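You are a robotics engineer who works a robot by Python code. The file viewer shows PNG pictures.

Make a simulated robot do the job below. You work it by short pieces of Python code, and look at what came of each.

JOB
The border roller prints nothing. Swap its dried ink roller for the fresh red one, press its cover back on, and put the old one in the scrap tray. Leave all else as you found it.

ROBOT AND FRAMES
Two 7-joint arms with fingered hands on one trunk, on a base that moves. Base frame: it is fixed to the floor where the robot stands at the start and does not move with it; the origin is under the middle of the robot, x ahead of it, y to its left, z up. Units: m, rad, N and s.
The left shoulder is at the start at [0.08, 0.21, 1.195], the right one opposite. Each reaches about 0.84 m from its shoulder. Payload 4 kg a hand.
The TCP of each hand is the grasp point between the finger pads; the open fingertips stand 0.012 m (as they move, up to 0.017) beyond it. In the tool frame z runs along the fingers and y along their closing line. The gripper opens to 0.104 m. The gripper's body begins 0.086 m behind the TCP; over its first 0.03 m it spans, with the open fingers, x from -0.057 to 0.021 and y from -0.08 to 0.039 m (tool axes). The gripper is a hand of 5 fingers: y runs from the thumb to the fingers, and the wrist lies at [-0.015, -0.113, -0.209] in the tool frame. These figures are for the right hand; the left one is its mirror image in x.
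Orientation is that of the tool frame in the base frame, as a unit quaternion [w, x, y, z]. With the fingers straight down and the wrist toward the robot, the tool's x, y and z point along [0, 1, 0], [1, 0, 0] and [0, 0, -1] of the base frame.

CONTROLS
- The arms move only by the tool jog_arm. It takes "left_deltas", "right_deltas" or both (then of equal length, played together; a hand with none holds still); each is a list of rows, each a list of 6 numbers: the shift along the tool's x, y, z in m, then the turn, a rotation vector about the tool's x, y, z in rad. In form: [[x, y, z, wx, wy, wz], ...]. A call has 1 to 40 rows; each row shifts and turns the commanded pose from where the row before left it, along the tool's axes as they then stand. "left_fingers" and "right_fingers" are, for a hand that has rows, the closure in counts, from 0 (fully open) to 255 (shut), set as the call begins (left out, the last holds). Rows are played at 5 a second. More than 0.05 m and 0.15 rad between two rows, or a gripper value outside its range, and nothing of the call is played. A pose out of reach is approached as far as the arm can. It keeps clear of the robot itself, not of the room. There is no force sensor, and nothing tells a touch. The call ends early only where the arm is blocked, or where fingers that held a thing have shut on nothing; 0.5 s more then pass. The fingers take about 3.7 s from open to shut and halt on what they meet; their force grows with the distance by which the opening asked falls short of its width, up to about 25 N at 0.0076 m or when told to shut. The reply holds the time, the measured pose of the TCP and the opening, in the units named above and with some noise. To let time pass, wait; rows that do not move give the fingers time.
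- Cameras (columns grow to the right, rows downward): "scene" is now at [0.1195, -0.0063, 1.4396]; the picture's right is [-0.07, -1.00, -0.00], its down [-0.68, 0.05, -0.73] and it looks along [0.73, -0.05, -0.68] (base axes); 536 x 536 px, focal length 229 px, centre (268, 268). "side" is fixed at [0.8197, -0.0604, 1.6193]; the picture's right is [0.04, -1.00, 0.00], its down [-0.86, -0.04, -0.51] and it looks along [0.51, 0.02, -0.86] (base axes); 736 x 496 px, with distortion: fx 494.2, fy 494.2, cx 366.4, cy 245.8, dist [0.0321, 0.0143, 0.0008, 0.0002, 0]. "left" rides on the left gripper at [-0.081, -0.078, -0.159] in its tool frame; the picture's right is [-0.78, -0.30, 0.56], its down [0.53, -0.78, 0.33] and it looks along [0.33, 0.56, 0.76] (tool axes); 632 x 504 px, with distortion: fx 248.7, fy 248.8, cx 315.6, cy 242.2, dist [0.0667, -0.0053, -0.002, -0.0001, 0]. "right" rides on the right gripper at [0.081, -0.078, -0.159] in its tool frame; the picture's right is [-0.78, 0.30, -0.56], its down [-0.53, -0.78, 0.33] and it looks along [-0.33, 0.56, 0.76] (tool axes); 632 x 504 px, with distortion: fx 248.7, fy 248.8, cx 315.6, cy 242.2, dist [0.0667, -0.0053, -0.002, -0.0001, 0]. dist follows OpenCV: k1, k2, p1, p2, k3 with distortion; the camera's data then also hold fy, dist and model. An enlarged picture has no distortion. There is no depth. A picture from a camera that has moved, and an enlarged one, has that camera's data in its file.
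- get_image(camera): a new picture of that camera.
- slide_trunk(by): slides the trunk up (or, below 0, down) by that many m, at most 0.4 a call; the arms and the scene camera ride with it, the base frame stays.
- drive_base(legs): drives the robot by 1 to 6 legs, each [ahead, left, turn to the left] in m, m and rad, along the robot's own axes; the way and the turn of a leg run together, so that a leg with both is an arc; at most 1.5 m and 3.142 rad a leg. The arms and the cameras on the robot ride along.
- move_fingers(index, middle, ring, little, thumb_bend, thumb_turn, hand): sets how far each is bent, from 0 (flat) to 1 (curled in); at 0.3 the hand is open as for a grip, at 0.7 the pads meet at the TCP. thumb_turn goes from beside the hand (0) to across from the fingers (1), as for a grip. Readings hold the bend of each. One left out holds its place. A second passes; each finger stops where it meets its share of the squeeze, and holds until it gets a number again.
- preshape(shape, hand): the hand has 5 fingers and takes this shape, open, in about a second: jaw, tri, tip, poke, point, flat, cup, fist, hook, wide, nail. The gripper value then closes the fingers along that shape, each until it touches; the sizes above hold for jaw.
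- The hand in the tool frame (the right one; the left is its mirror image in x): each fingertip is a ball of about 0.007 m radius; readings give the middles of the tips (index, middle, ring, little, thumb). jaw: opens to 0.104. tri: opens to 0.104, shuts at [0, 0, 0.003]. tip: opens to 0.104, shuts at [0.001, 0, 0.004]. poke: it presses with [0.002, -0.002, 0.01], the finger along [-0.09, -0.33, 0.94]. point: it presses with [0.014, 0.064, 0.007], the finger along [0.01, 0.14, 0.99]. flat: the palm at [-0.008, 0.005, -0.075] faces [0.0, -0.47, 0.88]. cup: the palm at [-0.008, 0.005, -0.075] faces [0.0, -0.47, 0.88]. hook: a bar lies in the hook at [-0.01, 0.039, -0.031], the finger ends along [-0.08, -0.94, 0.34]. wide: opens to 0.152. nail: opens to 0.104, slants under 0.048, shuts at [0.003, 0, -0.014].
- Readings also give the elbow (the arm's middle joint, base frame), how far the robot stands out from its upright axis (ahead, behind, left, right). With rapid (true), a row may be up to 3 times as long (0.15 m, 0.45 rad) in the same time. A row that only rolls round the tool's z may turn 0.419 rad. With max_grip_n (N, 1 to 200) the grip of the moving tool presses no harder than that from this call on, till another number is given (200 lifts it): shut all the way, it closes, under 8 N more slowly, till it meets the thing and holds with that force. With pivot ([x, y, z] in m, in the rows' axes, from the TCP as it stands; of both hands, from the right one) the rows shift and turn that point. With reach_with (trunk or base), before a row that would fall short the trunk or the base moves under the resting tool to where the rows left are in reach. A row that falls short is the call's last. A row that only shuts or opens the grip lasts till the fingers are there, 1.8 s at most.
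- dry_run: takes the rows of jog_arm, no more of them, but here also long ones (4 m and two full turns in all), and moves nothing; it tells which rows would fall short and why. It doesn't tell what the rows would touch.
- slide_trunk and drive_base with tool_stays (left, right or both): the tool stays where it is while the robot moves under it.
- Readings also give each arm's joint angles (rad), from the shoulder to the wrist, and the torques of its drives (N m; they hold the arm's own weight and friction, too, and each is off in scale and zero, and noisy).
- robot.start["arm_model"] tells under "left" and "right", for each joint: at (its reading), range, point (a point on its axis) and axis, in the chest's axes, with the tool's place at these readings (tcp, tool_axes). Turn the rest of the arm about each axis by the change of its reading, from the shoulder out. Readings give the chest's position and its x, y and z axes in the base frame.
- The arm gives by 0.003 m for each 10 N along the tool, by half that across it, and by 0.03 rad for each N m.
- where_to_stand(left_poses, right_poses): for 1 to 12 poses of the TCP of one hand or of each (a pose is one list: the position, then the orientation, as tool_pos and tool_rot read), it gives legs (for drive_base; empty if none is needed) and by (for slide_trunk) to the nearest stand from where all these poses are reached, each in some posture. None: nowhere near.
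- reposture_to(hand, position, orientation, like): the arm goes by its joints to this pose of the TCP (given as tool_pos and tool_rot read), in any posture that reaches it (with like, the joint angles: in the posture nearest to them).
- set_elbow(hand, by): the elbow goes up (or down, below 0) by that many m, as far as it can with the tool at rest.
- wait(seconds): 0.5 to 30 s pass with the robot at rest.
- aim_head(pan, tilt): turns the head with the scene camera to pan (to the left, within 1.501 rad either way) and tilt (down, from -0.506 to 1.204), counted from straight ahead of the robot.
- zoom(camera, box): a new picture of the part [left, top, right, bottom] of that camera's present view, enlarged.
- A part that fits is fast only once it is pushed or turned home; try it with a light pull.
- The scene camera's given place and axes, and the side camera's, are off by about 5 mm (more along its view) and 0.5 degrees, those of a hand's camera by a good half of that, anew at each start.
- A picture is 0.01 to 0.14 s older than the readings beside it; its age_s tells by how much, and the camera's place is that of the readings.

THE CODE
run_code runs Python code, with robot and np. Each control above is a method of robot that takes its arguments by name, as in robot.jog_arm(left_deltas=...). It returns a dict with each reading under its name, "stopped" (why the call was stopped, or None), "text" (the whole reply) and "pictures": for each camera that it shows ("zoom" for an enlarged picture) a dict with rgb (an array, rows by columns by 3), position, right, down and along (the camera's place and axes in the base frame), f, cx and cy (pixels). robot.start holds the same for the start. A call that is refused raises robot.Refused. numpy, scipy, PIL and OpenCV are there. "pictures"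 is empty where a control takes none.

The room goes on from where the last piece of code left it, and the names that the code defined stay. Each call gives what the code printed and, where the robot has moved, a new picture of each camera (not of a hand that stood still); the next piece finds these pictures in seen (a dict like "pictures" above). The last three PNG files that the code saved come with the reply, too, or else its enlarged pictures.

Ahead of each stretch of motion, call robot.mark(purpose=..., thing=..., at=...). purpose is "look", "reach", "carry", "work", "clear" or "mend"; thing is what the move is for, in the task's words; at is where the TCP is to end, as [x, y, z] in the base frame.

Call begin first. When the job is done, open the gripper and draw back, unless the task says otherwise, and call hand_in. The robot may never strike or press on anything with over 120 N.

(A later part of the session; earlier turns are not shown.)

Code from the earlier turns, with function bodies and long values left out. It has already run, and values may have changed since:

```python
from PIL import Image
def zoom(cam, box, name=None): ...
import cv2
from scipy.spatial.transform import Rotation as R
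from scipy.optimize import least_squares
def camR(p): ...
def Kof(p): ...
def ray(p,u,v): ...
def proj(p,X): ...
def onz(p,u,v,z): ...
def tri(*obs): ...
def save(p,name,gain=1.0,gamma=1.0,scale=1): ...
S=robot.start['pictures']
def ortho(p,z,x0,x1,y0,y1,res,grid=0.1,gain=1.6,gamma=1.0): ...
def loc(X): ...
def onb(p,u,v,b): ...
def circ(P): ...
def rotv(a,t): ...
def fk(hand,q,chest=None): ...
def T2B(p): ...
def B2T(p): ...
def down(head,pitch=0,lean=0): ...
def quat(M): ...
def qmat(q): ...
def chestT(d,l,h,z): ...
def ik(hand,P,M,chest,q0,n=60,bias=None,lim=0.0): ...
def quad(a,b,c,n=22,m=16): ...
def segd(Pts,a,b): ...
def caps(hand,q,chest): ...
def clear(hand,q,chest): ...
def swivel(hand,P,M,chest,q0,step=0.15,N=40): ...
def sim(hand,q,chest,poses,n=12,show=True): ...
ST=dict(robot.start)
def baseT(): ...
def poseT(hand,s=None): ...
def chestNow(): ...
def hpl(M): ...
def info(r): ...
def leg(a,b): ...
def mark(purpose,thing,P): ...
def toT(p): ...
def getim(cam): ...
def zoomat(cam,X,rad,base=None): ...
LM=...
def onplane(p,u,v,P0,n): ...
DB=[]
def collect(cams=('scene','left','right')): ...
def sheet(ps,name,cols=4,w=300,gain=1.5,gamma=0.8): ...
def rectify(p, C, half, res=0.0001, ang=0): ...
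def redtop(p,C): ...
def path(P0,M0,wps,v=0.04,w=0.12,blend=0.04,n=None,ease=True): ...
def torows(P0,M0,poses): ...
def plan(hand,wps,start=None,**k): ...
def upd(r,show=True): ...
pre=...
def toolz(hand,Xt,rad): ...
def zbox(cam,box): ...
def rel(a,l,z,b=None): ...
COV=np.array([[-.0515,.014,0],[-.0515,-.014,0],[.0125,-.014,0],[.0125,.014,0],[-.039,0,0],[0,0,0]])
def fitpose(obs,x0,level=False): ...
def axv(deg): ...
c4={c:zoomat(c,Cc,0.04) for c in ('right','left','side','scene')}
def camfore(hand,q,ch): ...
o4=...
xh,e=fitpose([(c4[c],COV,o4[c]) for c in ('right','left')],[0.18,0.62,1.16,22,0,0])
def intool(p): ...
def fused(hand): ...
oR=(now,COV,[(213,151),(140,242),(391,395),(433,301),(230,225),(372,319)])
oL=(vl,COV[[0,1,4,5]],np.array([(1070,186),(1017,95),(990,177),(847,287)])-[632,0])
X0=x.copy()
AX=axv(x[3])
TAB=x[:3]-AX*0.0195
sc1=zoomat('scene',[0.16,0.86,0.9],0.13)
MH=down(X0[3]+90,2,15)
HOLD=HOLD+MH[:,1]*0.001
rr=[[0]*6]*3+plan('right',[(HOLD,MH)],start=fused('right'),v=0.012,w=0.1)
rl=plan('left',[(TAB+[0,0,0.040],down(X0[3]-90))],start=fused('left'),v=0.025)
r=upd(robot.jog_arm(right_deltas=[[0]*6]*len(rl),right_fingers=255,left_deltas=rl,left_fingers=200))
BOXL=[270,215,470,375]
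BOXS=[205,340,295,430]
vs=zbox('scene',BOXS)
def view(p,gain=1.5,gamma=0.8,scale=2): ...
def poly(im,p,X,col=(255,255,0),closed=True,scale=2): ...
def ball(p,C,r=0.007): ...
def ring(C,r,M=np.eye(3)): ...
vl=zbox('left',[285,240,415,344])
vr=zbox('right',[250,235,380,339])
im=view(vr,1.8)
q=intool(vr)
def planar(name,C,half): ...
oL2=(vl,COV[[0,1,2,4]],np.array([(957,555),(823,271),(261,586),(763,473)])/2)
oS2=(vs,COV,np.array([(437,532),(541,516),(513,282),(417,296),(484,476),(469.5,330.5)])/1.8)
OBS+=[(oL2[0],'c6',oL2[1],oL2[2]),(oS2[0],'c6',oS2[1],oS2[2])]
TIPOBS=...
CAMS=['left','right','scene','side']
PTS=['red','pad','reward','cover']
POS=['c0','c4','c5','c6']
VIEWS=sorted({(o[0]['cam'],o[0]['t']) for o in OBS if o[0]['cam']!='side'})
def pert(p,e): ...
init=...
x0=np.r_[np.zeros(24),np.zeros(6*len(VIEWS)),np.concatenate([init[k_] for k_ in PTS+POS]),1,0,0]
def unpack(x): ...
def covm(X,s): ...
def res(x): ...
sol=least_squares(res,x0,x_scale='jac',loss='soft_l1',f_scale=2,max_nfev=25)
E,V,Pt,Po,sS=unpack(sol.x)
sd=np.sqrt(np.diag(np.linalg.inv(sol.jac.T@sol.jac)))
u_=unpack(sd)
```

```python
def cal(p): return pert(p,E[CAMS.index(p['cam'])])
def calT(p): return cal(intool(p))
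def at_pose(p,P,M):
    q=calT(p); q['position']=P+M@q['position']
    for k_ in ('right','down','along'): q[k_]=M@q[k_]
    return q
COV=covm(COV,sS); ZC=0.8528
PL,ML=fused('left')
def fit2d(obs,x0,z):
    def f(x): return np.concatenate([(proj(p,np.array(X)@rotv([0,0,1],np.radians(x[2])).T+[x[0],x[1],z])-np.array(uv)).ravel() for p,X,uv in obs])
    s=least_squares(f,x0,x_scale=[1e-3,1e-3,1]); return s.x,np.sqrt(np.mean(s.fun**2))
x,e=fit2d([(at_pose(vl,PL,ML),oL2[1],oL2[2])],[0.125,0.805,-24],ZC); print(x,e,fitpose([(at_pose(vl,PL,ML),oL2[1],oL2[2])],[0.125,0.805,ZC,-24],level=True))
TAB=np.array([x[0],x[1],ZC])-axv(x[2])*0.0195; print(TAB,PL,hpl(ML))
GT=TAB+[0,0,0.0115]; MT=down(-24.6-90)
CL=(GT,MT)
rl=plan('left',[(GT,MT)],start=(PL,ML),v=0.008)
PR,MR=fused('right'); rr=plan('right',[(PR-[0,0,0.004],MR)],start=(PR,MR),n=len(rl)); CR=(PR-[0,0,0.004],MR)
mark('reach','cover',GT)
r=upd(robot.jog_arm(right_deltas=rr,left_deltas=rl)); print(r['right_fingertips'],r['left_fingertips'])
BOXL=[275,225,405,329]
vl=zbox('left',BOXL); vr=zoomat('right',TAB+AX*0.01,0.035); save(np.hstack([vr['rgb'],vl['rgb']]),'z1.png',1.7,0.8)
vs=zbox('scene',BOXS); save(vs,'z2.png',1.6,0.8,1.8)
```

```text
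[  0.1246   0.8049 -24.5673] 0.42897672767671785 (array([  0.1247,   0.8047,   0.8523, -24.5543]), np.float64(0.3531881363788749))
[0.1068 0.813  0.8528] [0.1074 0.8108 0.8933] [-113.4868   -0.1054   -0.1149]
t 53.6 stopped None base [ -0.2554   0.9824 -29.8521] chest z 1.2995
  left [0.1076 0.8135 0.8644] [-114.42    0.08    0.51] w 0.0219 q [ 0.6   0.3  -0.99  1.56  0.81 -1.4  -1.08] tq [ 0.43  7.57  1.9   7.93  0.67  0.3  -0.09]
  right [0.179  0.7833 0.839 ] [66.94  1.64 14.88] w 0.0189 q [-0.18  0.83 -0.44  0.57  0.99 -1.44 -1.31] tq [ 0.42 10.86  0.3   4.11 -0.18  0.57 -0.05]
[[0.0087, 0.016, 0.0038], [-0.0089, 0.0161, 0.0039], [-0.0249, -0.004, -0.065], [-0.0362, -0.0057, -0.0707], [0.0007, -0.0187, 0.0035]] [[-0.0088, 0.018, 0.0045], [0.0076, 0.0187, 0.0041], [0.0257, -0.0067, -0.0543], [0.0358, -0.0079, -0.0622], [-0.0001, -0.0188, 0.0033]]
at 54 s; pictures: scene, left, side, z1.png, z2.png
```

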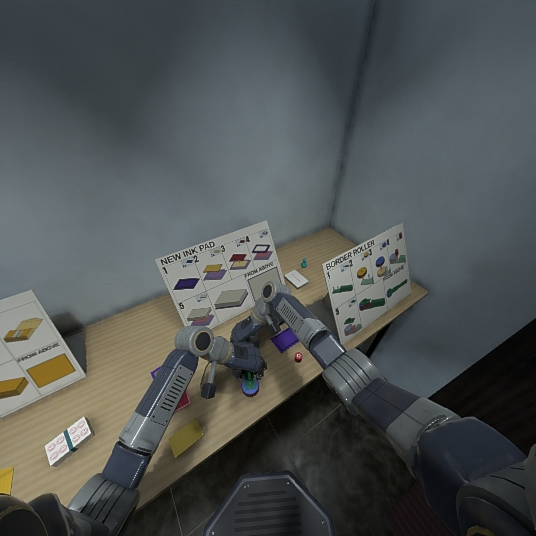

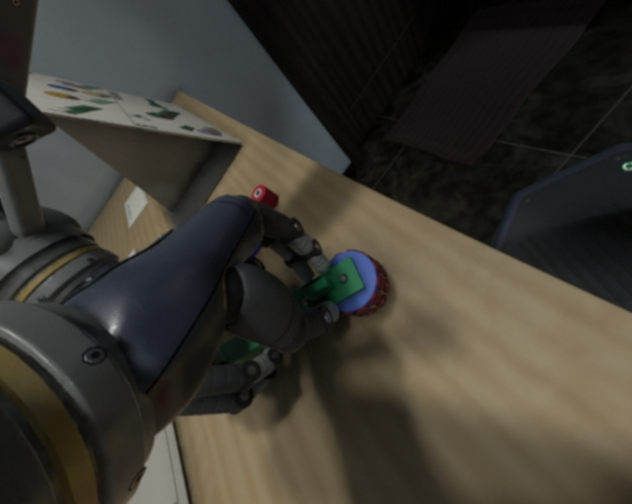

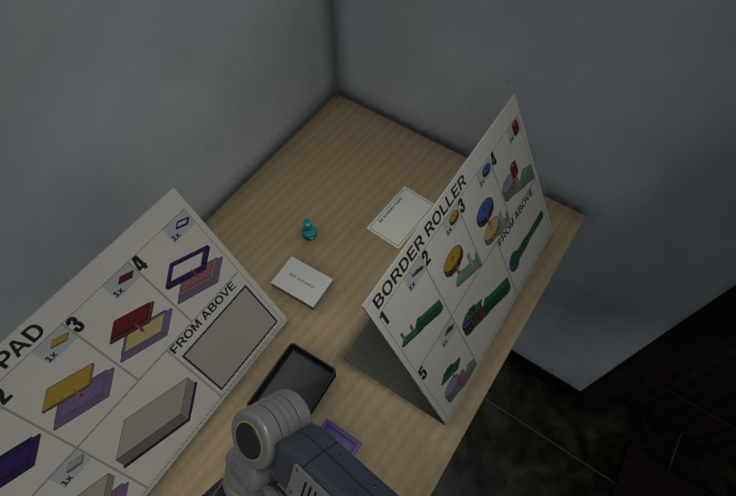

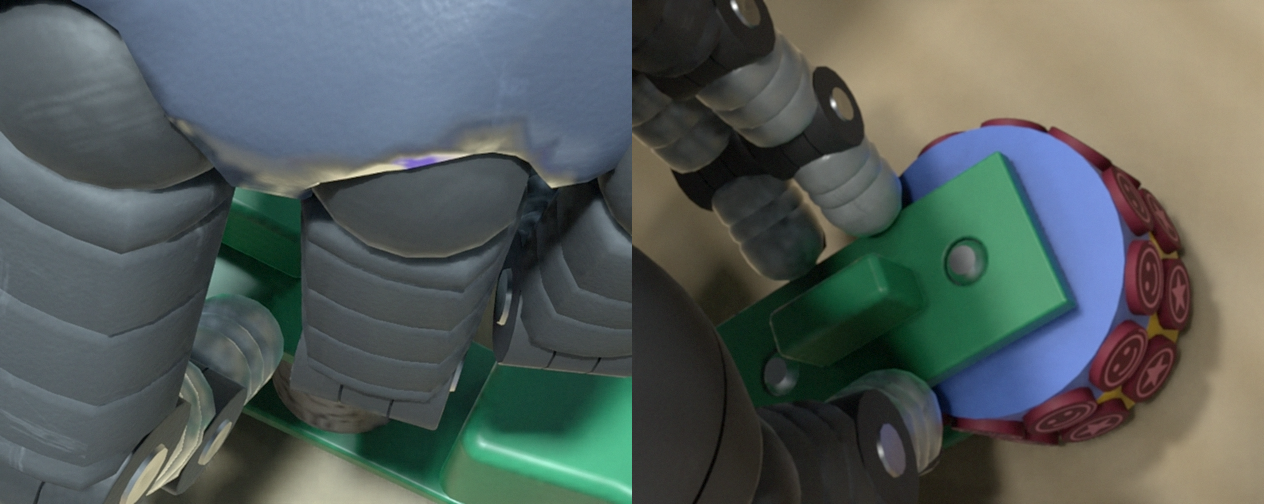

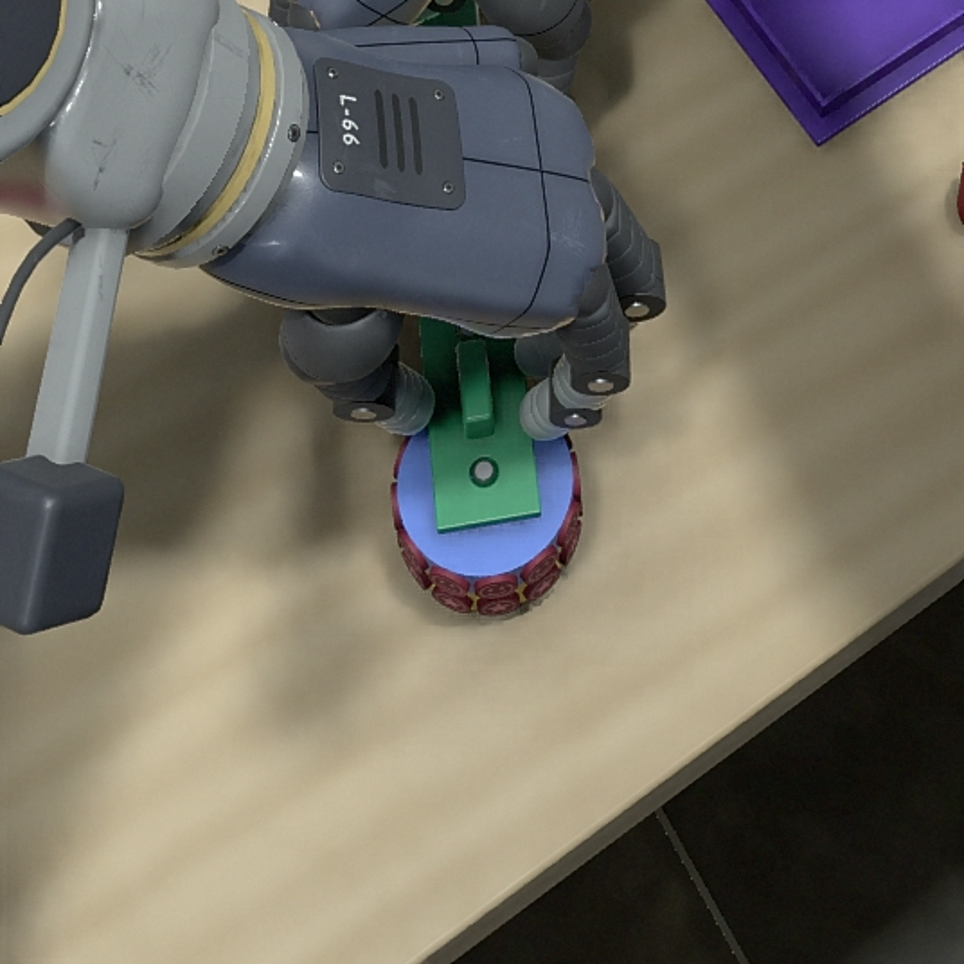

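```python
FLIP=np.diag([1.,-1,-1])
def cover_in_left(p,idx,uv,x0=(0,0,0.0115,0,0,0),level=False):
    q=calT(p); Xm=(COV[idx]+[0.0195,0,0])@FLIP
    def f(x):
        Rm=R.from_rotvec(np.radians([0,0,x[3]] if level else [x[4],x[5],x[3]])).as_matrix(); return (proj(q,Xm@Rm.T+x[:3])-np.array(uv)).ravel()
    s=least_squares(f,x0[:4] if level else x0,x_scale=[1e-3]*3+[1]*(1 if level else 3)); return s.x,np.sqrt(np.mean(s.fun**2))
uv=np.array([(1067,301),(1000,152),(966,261.5),(782,376)])-[632,0]
c,e=cover_in_left(vl,[0,1,4,5],uv,level=True); print(c,e)
if abs(c[0])<0.0015 and abs(c[1])<0.002:
    mark('work','cover',GT)
    r=upd(robot.jog_arm(left_deltas=[[0]*6],left_fingers=255)); print(r['left_fingertips'],r['left_bend'])
    vl0=zbox('left',BOXL); vs0=zbox('scene',BOXS); save(vl0,'z1.png',1.8,0.8,2); save(vs0,'z2.png',1.6,0.8,1.8)
    SEAT=fused('left'); print(SEAT[0])
```

```text
[ 0.001   0.0012  0.0123 -0.4902] 1.098685745835054
t 54.5 stopped None base [ -0.2554   0.9824 -29.8521] chest z 1.2995
  left [0.1079 0.8137 0.8646] [-114.42    0.08    0.51] w 0.0182 q [ 0.6   0.3  -0.99  1.56  0.81 -1.4  -1.08] tq [ 0.93  6.76  1.17  6.99  0.28 -0.08 -0.13]
  right [0.179  0.7833 0.839 ] [66.82  1.55 14.85] w 0.0189 q [-0.18  0.83 -0.44  0.57  1.   -1.44 -1.31] tq [ 0.52 10.79  0.78  4.04 -0.3   0.56 -0.08]
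[[-0.0082, 0.0141, 0.0032], [0.0092, 0.0167, 0.0046], [0.0251, -0.0068, -0.0576], [0.0374, -0.0076, -0.0639], [0.0001, -0.0133, 0.0025]] [0.65, 0.63, 0.97, 0.97, 0.64, 1.0]
[0.1071 0.8133 0.865 ]
at 55 s; pictures: scene, left, side, z1.png, z2.png
```

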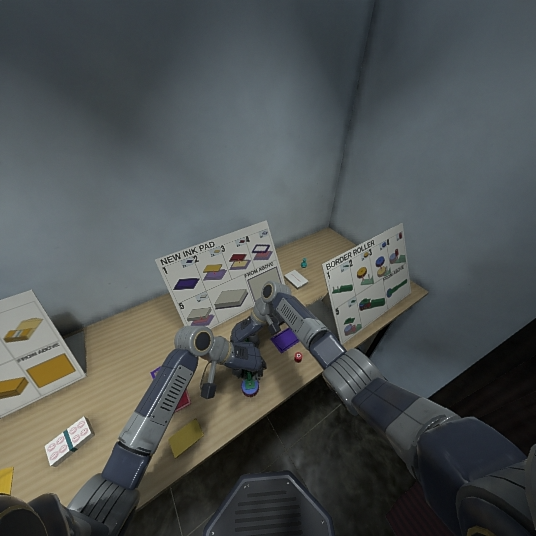

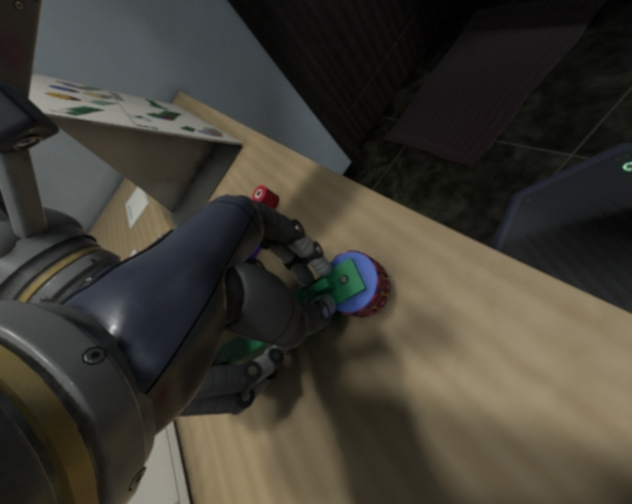

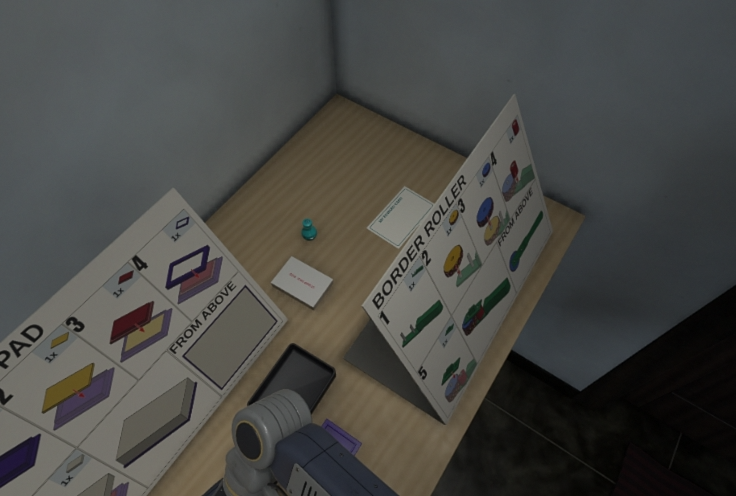

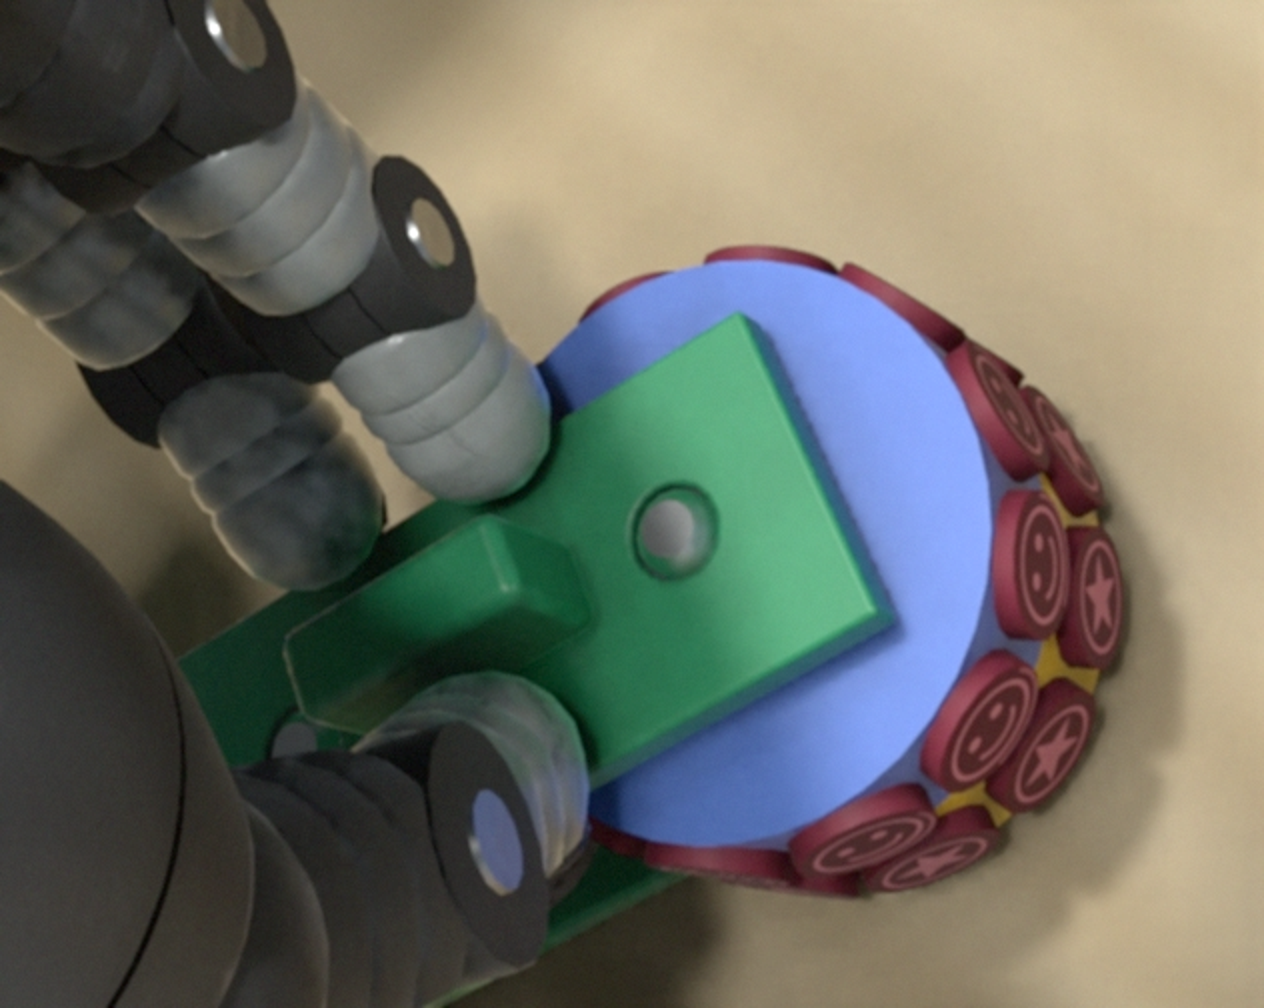

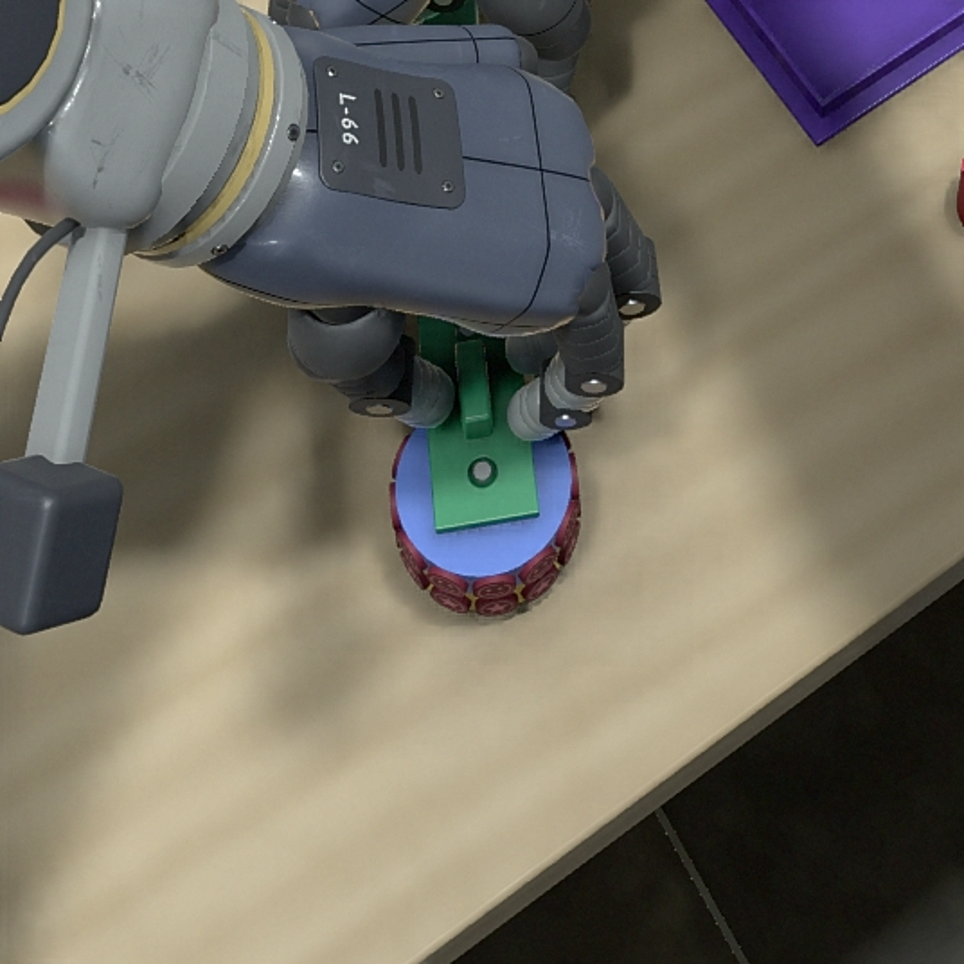

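```python
r=upd(robot.jog_arm(left_deltas=[[0.0003,0.0003,-0.0015,0,0,0],[0]*6,[0]*6,[0]*6],left_fingers=255)); print(r['left_fingertips'],r['left_bend'])
vl0=zbox('left',BOXL); vs0=zbox('scene',BOXS); save(vl0,'z1.png',1.8,0.8,2); save(vs0,'z2.png',1.6,0.8,1.8)
SEAT=fused('left'); print(SEAT[0])
```

```text
t 55.8 stopped None base [ -0.2554   0.9824 -29.8521] chest z 1.2994
  left [0.1074 0.8149 0.8657] [-114.2     0.23    0.43] w 0.0152 q [ 0.6   0.29 -0.99  1.57  0.8  -1.4  -1.08] tq [ 0.28  6.97  1.56  7.7   0.49  0.04 -0.02]
  right [0.1793 0.7836 0.839 ] [66.67  1.56 14.84] w 0.0189 q [-0.18  0.83 -0.44  0.57  0.99 -1.43 -1.3 ] tq [ 1.01 11.05  0.43  4.08 -0.33  0.38 -0.09]
[[-0.0083, 0.0134, 0.0026], [0.0092, 0.0167, 0.0046], [0.0254, -0.0045, -0.0613], [0.0361, -0.0072, -0.0678], [0.0001, -0.0133, 0.0025]] [0.66, 0.63, 0.99, 1.0, 0.65, 1.0]
[0.107  0.8144 0.8657]
at 56 s; pictures: scene, side, z1.png, z2.png
```

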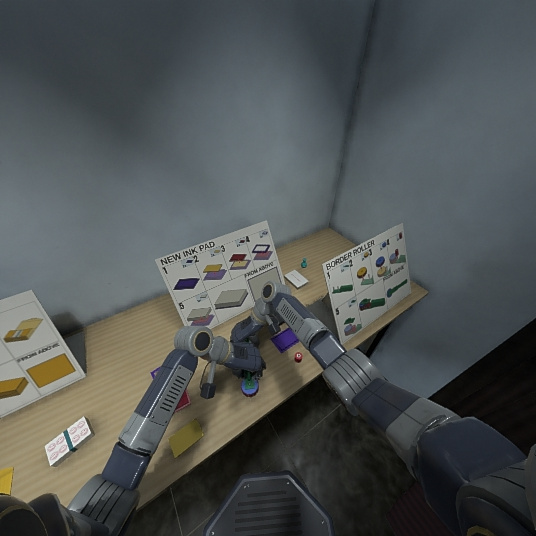

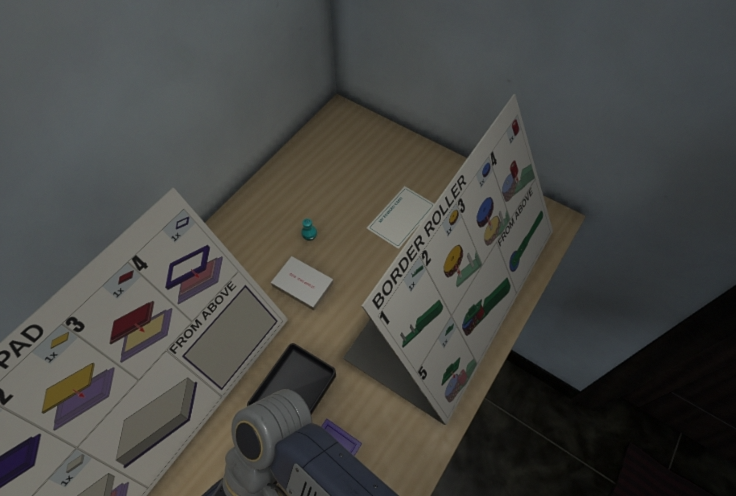

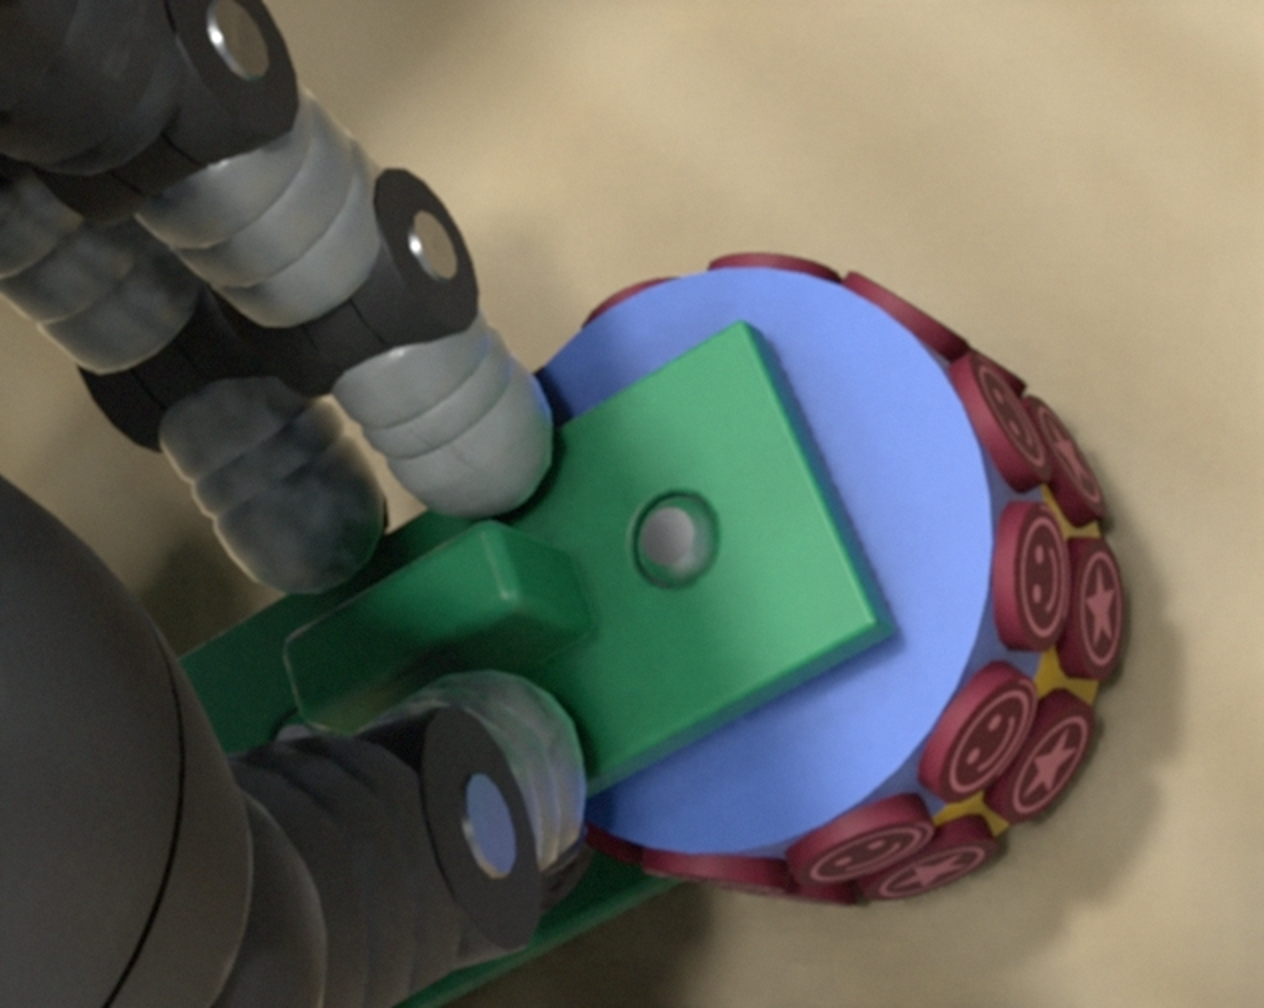

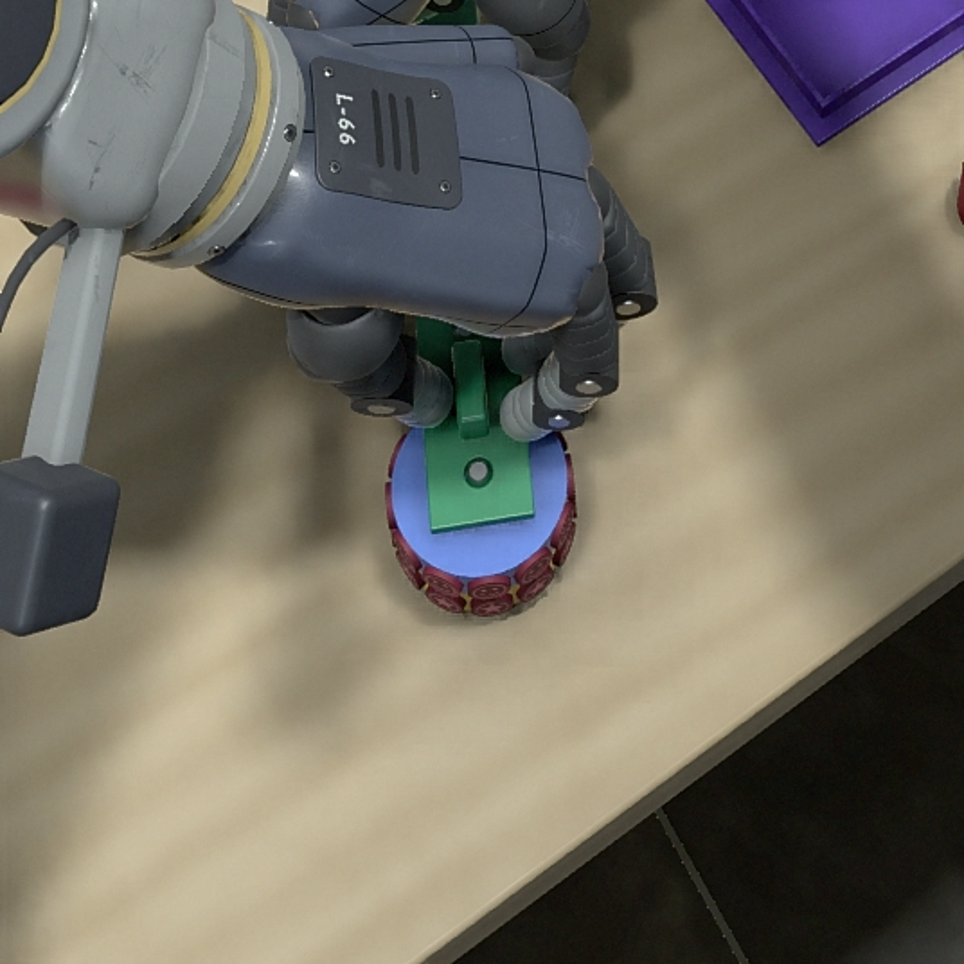

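```python
def calv(p):
    e=E[CAMS.index(p['cam'])].copy()
    if (p['cam'],p['t']) in VIEWS: e=e+V[VIEWS.index((p['cam'],p['t']))]
    return pert(p,e)
def box(a0,a1,b,z): return np.array([[a0,b,z],[a0,-b,z],[a1,-b,z],[a1,b,z]])
q=calv(c4['left']); im=view(q,1.6); Rm=R.from_euler('ZYX',Po['c4'][3:],degrees=True).as_matrix(); W=lambda X:X@Rm.T+Po['c4'][:3]
poly(im,q,W(COV[:4])); poly(im,q,W(COV[:4]-[0,0,0.004]),(255,0,255)); poly(im,q,W(box(-0.0305,-0.0085,0.004,0.012))); poly(im,q,W(box(-0.0305,-0.0085,0.004,0)),(0,255,255))
poly(im,q,W(ring([0,0,-0.030],0.012)),(0,255,255)); poly(im,q,W(ring([-0.039,0,-0.0045],0.024)),(255,255,255))
Image.fromarray(im).save('z1.png')
save(zoomat('right',TAB+axv(-114.6)*0.017+AX*0.009+[0,0,0.005],0.018),'z2.png',2.0,0.8,1.5)
```

```text
at 56 s; pictures: z1.png, z2.png
```

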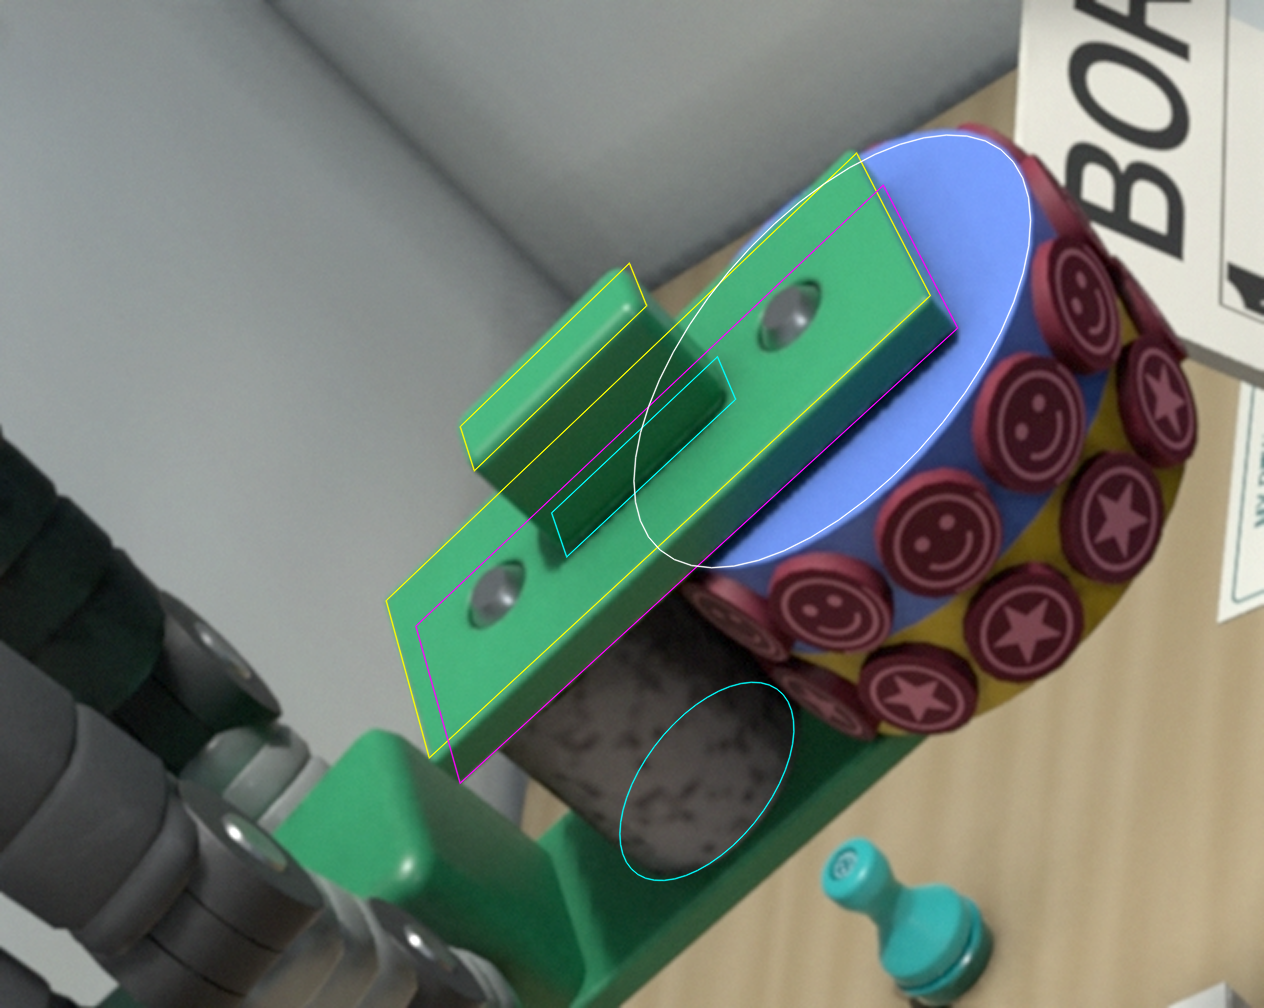

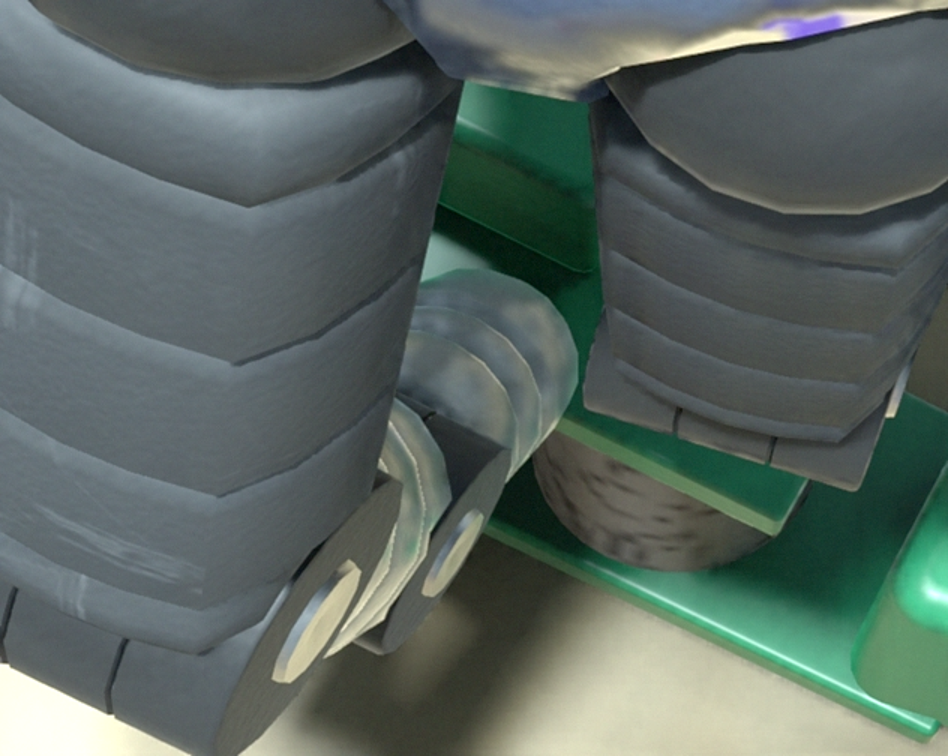

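```python
mark('mend','cover',GT+[0,0,0.001])
r=upd(robot.jog_arm(left_deltas=[[0]*6,[0,0,0,-0.02,0,0],[0.0003,0,0,-0.02,-0.005,0]],left_fingers=200),False); print(r['left_fingertips'],fused('left')[0],ST['left_joint torques'])
r=upd(robot.jog_arm(left_deltas=[[0]*6],left_fingers=255)); print(r['left_fingertips'],r['left_bend'])
vl0=zbox('left',BOXL); vs0=zbox('scene',BOXS); save(vl0,'z1.png',1.8,0.8,2); save(vs0,'z2.png',1.6,0.8,1.8)
SEAT=fused('left'); print(SEAT[0])
```

```text
[[-0.0084, 0.0186, 0.0039], [0.0089, 0.0195, 0.0039], [0.0252, -0.0069, -0.0566], [0.0371, -0.0082, -0.0618], [-0.0001, -0.0188, 0.0021]] [0.1071 0.8146 0.865 ] [-0.12, 6.71, 1.86, 8.27, 1.11, 0.46, -0.11]
t 58.6 stopped None base [ -0.2554   0.9824 -29.8521] chest z 1.2994
  left [0.1075 0.8151 0.866 ] [-114.05   -2.22   -0.21] w 0.0109 q [ 0.62  0.28 -0.97  1.56  0.84 -1.4  -1.12] tq [ 0.31  6.12  1.45  7.35  0.55  0.13 -0.29]
  right [0.1792 0.7835 0.8391] [66.67  1.56 14.84] w 0.0192 q [-0.18  0.83 -0.44  0.57  1.   -1.43 -1.3 ] tq [ 1.03 10.36  0.42  4.35 -0.29  0.52 -0.11]
[[-0.0075, 0.012, 0.0043], [0.0094, 0.0148, 0.0042], [0.0253, -0.0073, -0.0615], [0.0362, -0.0076, -0.0675], [-0.0003, -0.0127, 0.0023]] [0.66, 0.64, 0.99, 1.0, 0.65, 1.0]
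[0.1072 0.8146 0.8663]
at 59 s; pictures: scene, left, side, z1.png, z2.png
```

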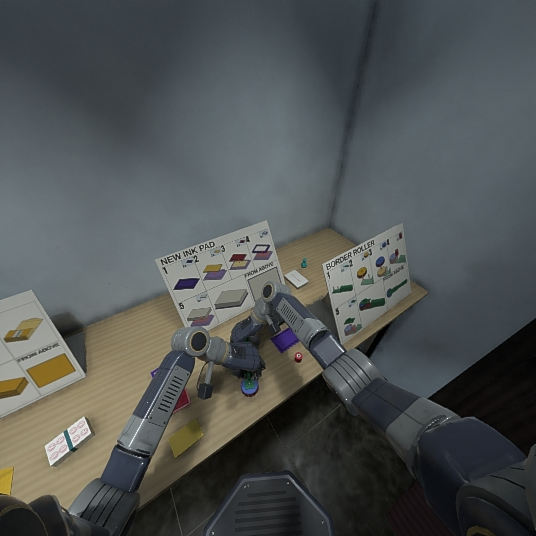

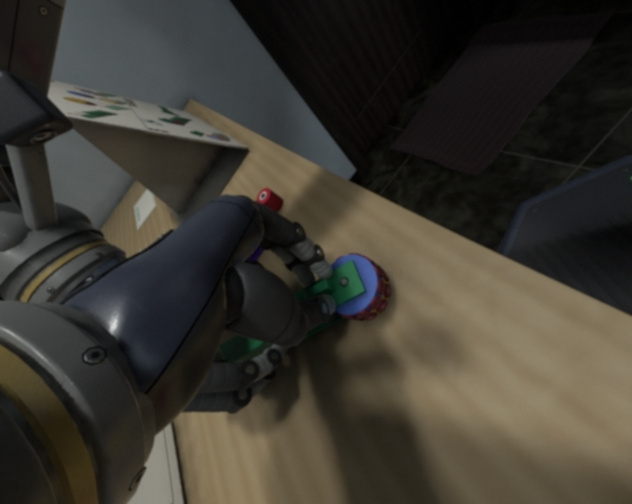

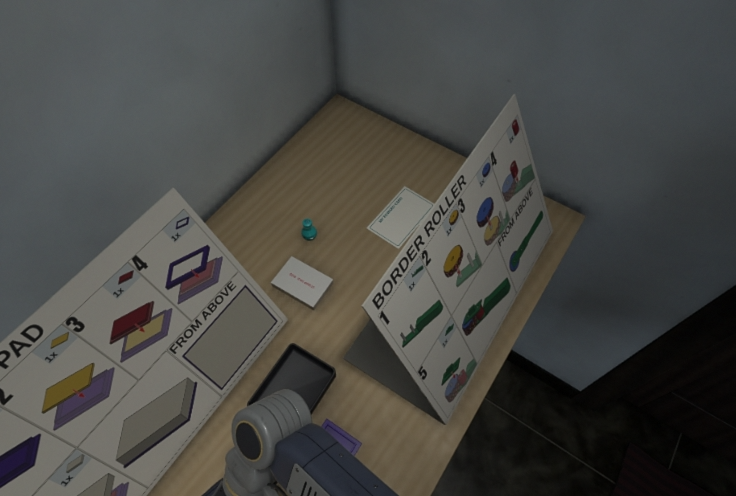

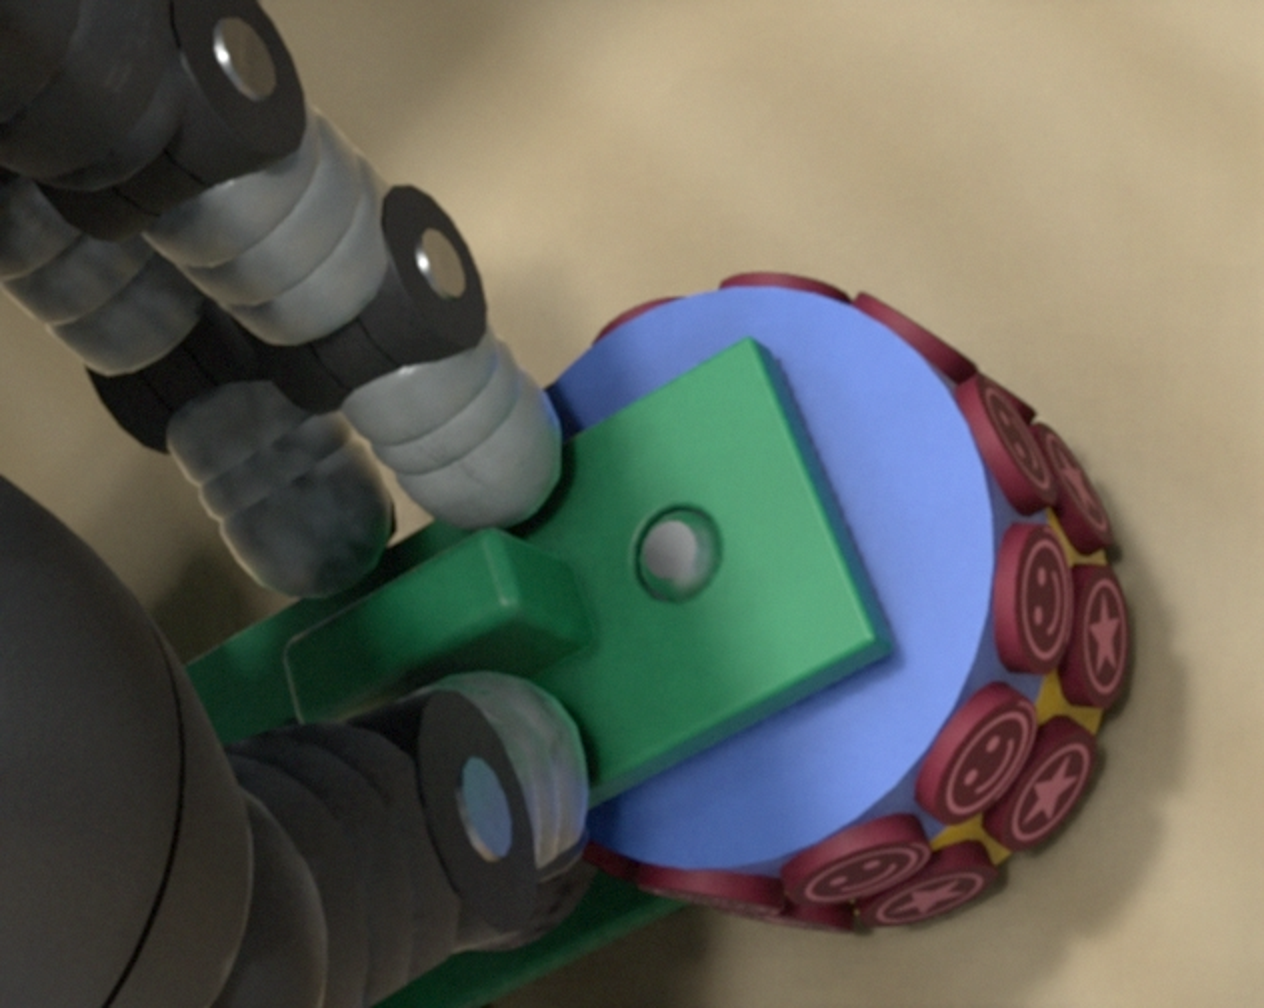

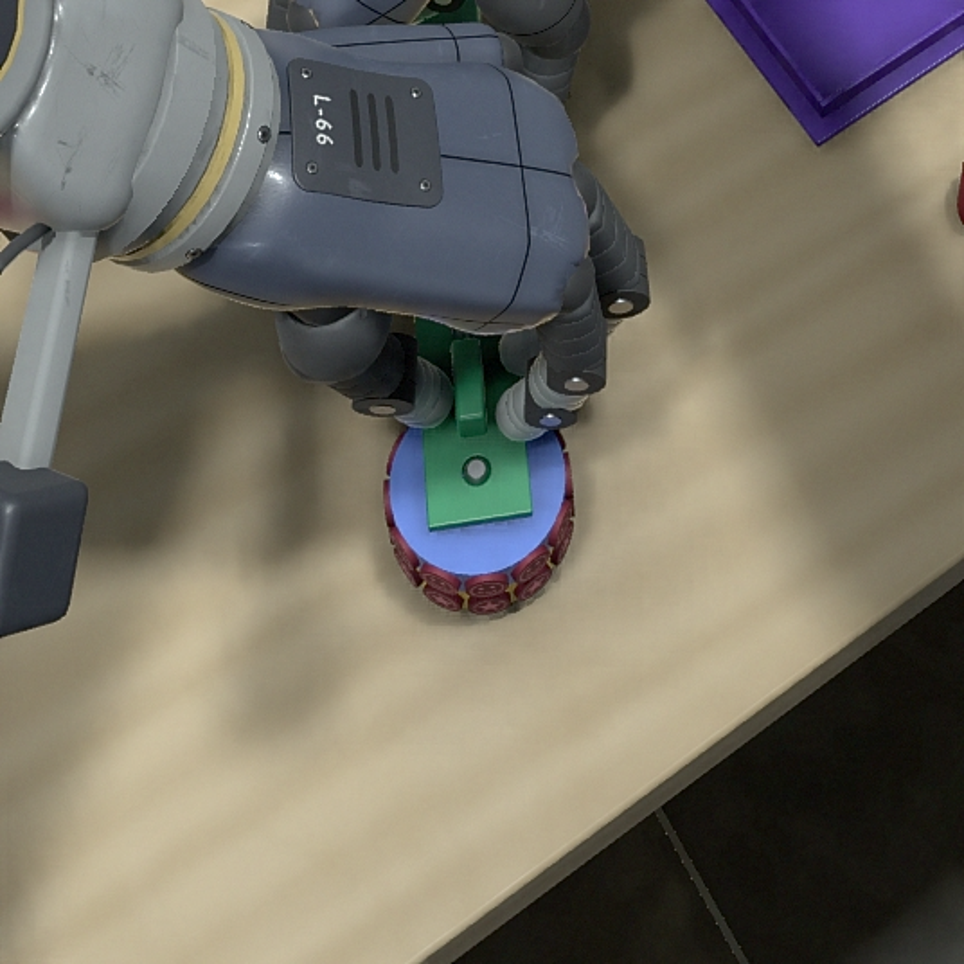

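```python
r=upd(robot.jog_arm(left_deltas=[[0]*6,[0,0,-0.002,-0.025,0,0],[0,-0.0005,-0.002,-0.025,0,0]],left_fingers=205),False); print(r['left_fingertips'],fused('left')[0],ST['left_joint torques'])
r=upd(robot.jog_arm(left_deltas=[[0]*6]*3+[[0,0,0.0015,0,0,0],[0,0,0.0015,0,0,0]],left_fingers=221)); print(r['left_fingertips'],fused('left')[0])
vl0=zbox('left',BOXL); vs0=zbox('scene',BOXS); save(vl0,'z1.png',1.8,0.8,2); save(vs0,'z2.png',1.6,0.8,1.8)
save(zoomat('right',TAB+axv(-114.6)*0.017+AX*0.009+[0,0,0.005],0.018),'z3.png',2.0,0.8,1.5)
```

```text
[[-0.0083, 0.0186, 0.0047], [0.0099, 0.0176, 0.0044], [0.0256, -0.0072, -0.0563], [0.0351, -0.009, -0.062], [0.0001, -0.0177, 0.0029]] [0.1077 0.8151 0.8689] [-0.72, 7.18, 1.86, 8.23, 1.23, 0.39, -0.02]
t 61.9 stopped None base [ -0.2554   0.9824 -29.8521] chest z 1.2995
  left [0.1073 0.8159 0.8665] [-114.27   -4.9    -0.07] w 0.0125 q [ 0.65  0.26 -0.96  1.55  0.88 -1.4  -1.17] tq [ 0.    5.95  1.23  6.64  0.41  0.11 -0.01]
  right [0.1793 0.7833 0.8392] [66.67  1.56 14.84] w 0.0192 q [-0.18  0.83 -0.44  0.57  0.99 -1.43 -1.3 ] tq [ 0.5  10.7   0.45  3.95 -0.24  0.32 -0.05]
[[-0.0079, 0.0128, 0.004], [0.0091, 0.0115, 0.0025], [0.0247, -0.0061, -0.0597], [0.0352, -0.0073, -0.0652], [-0.0005, -0.0108, 0.0024]] [0.1072 0.8159 0.8666]
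at 62 s; pictures: scene, side, z1.png, z2.png, z3.png
```

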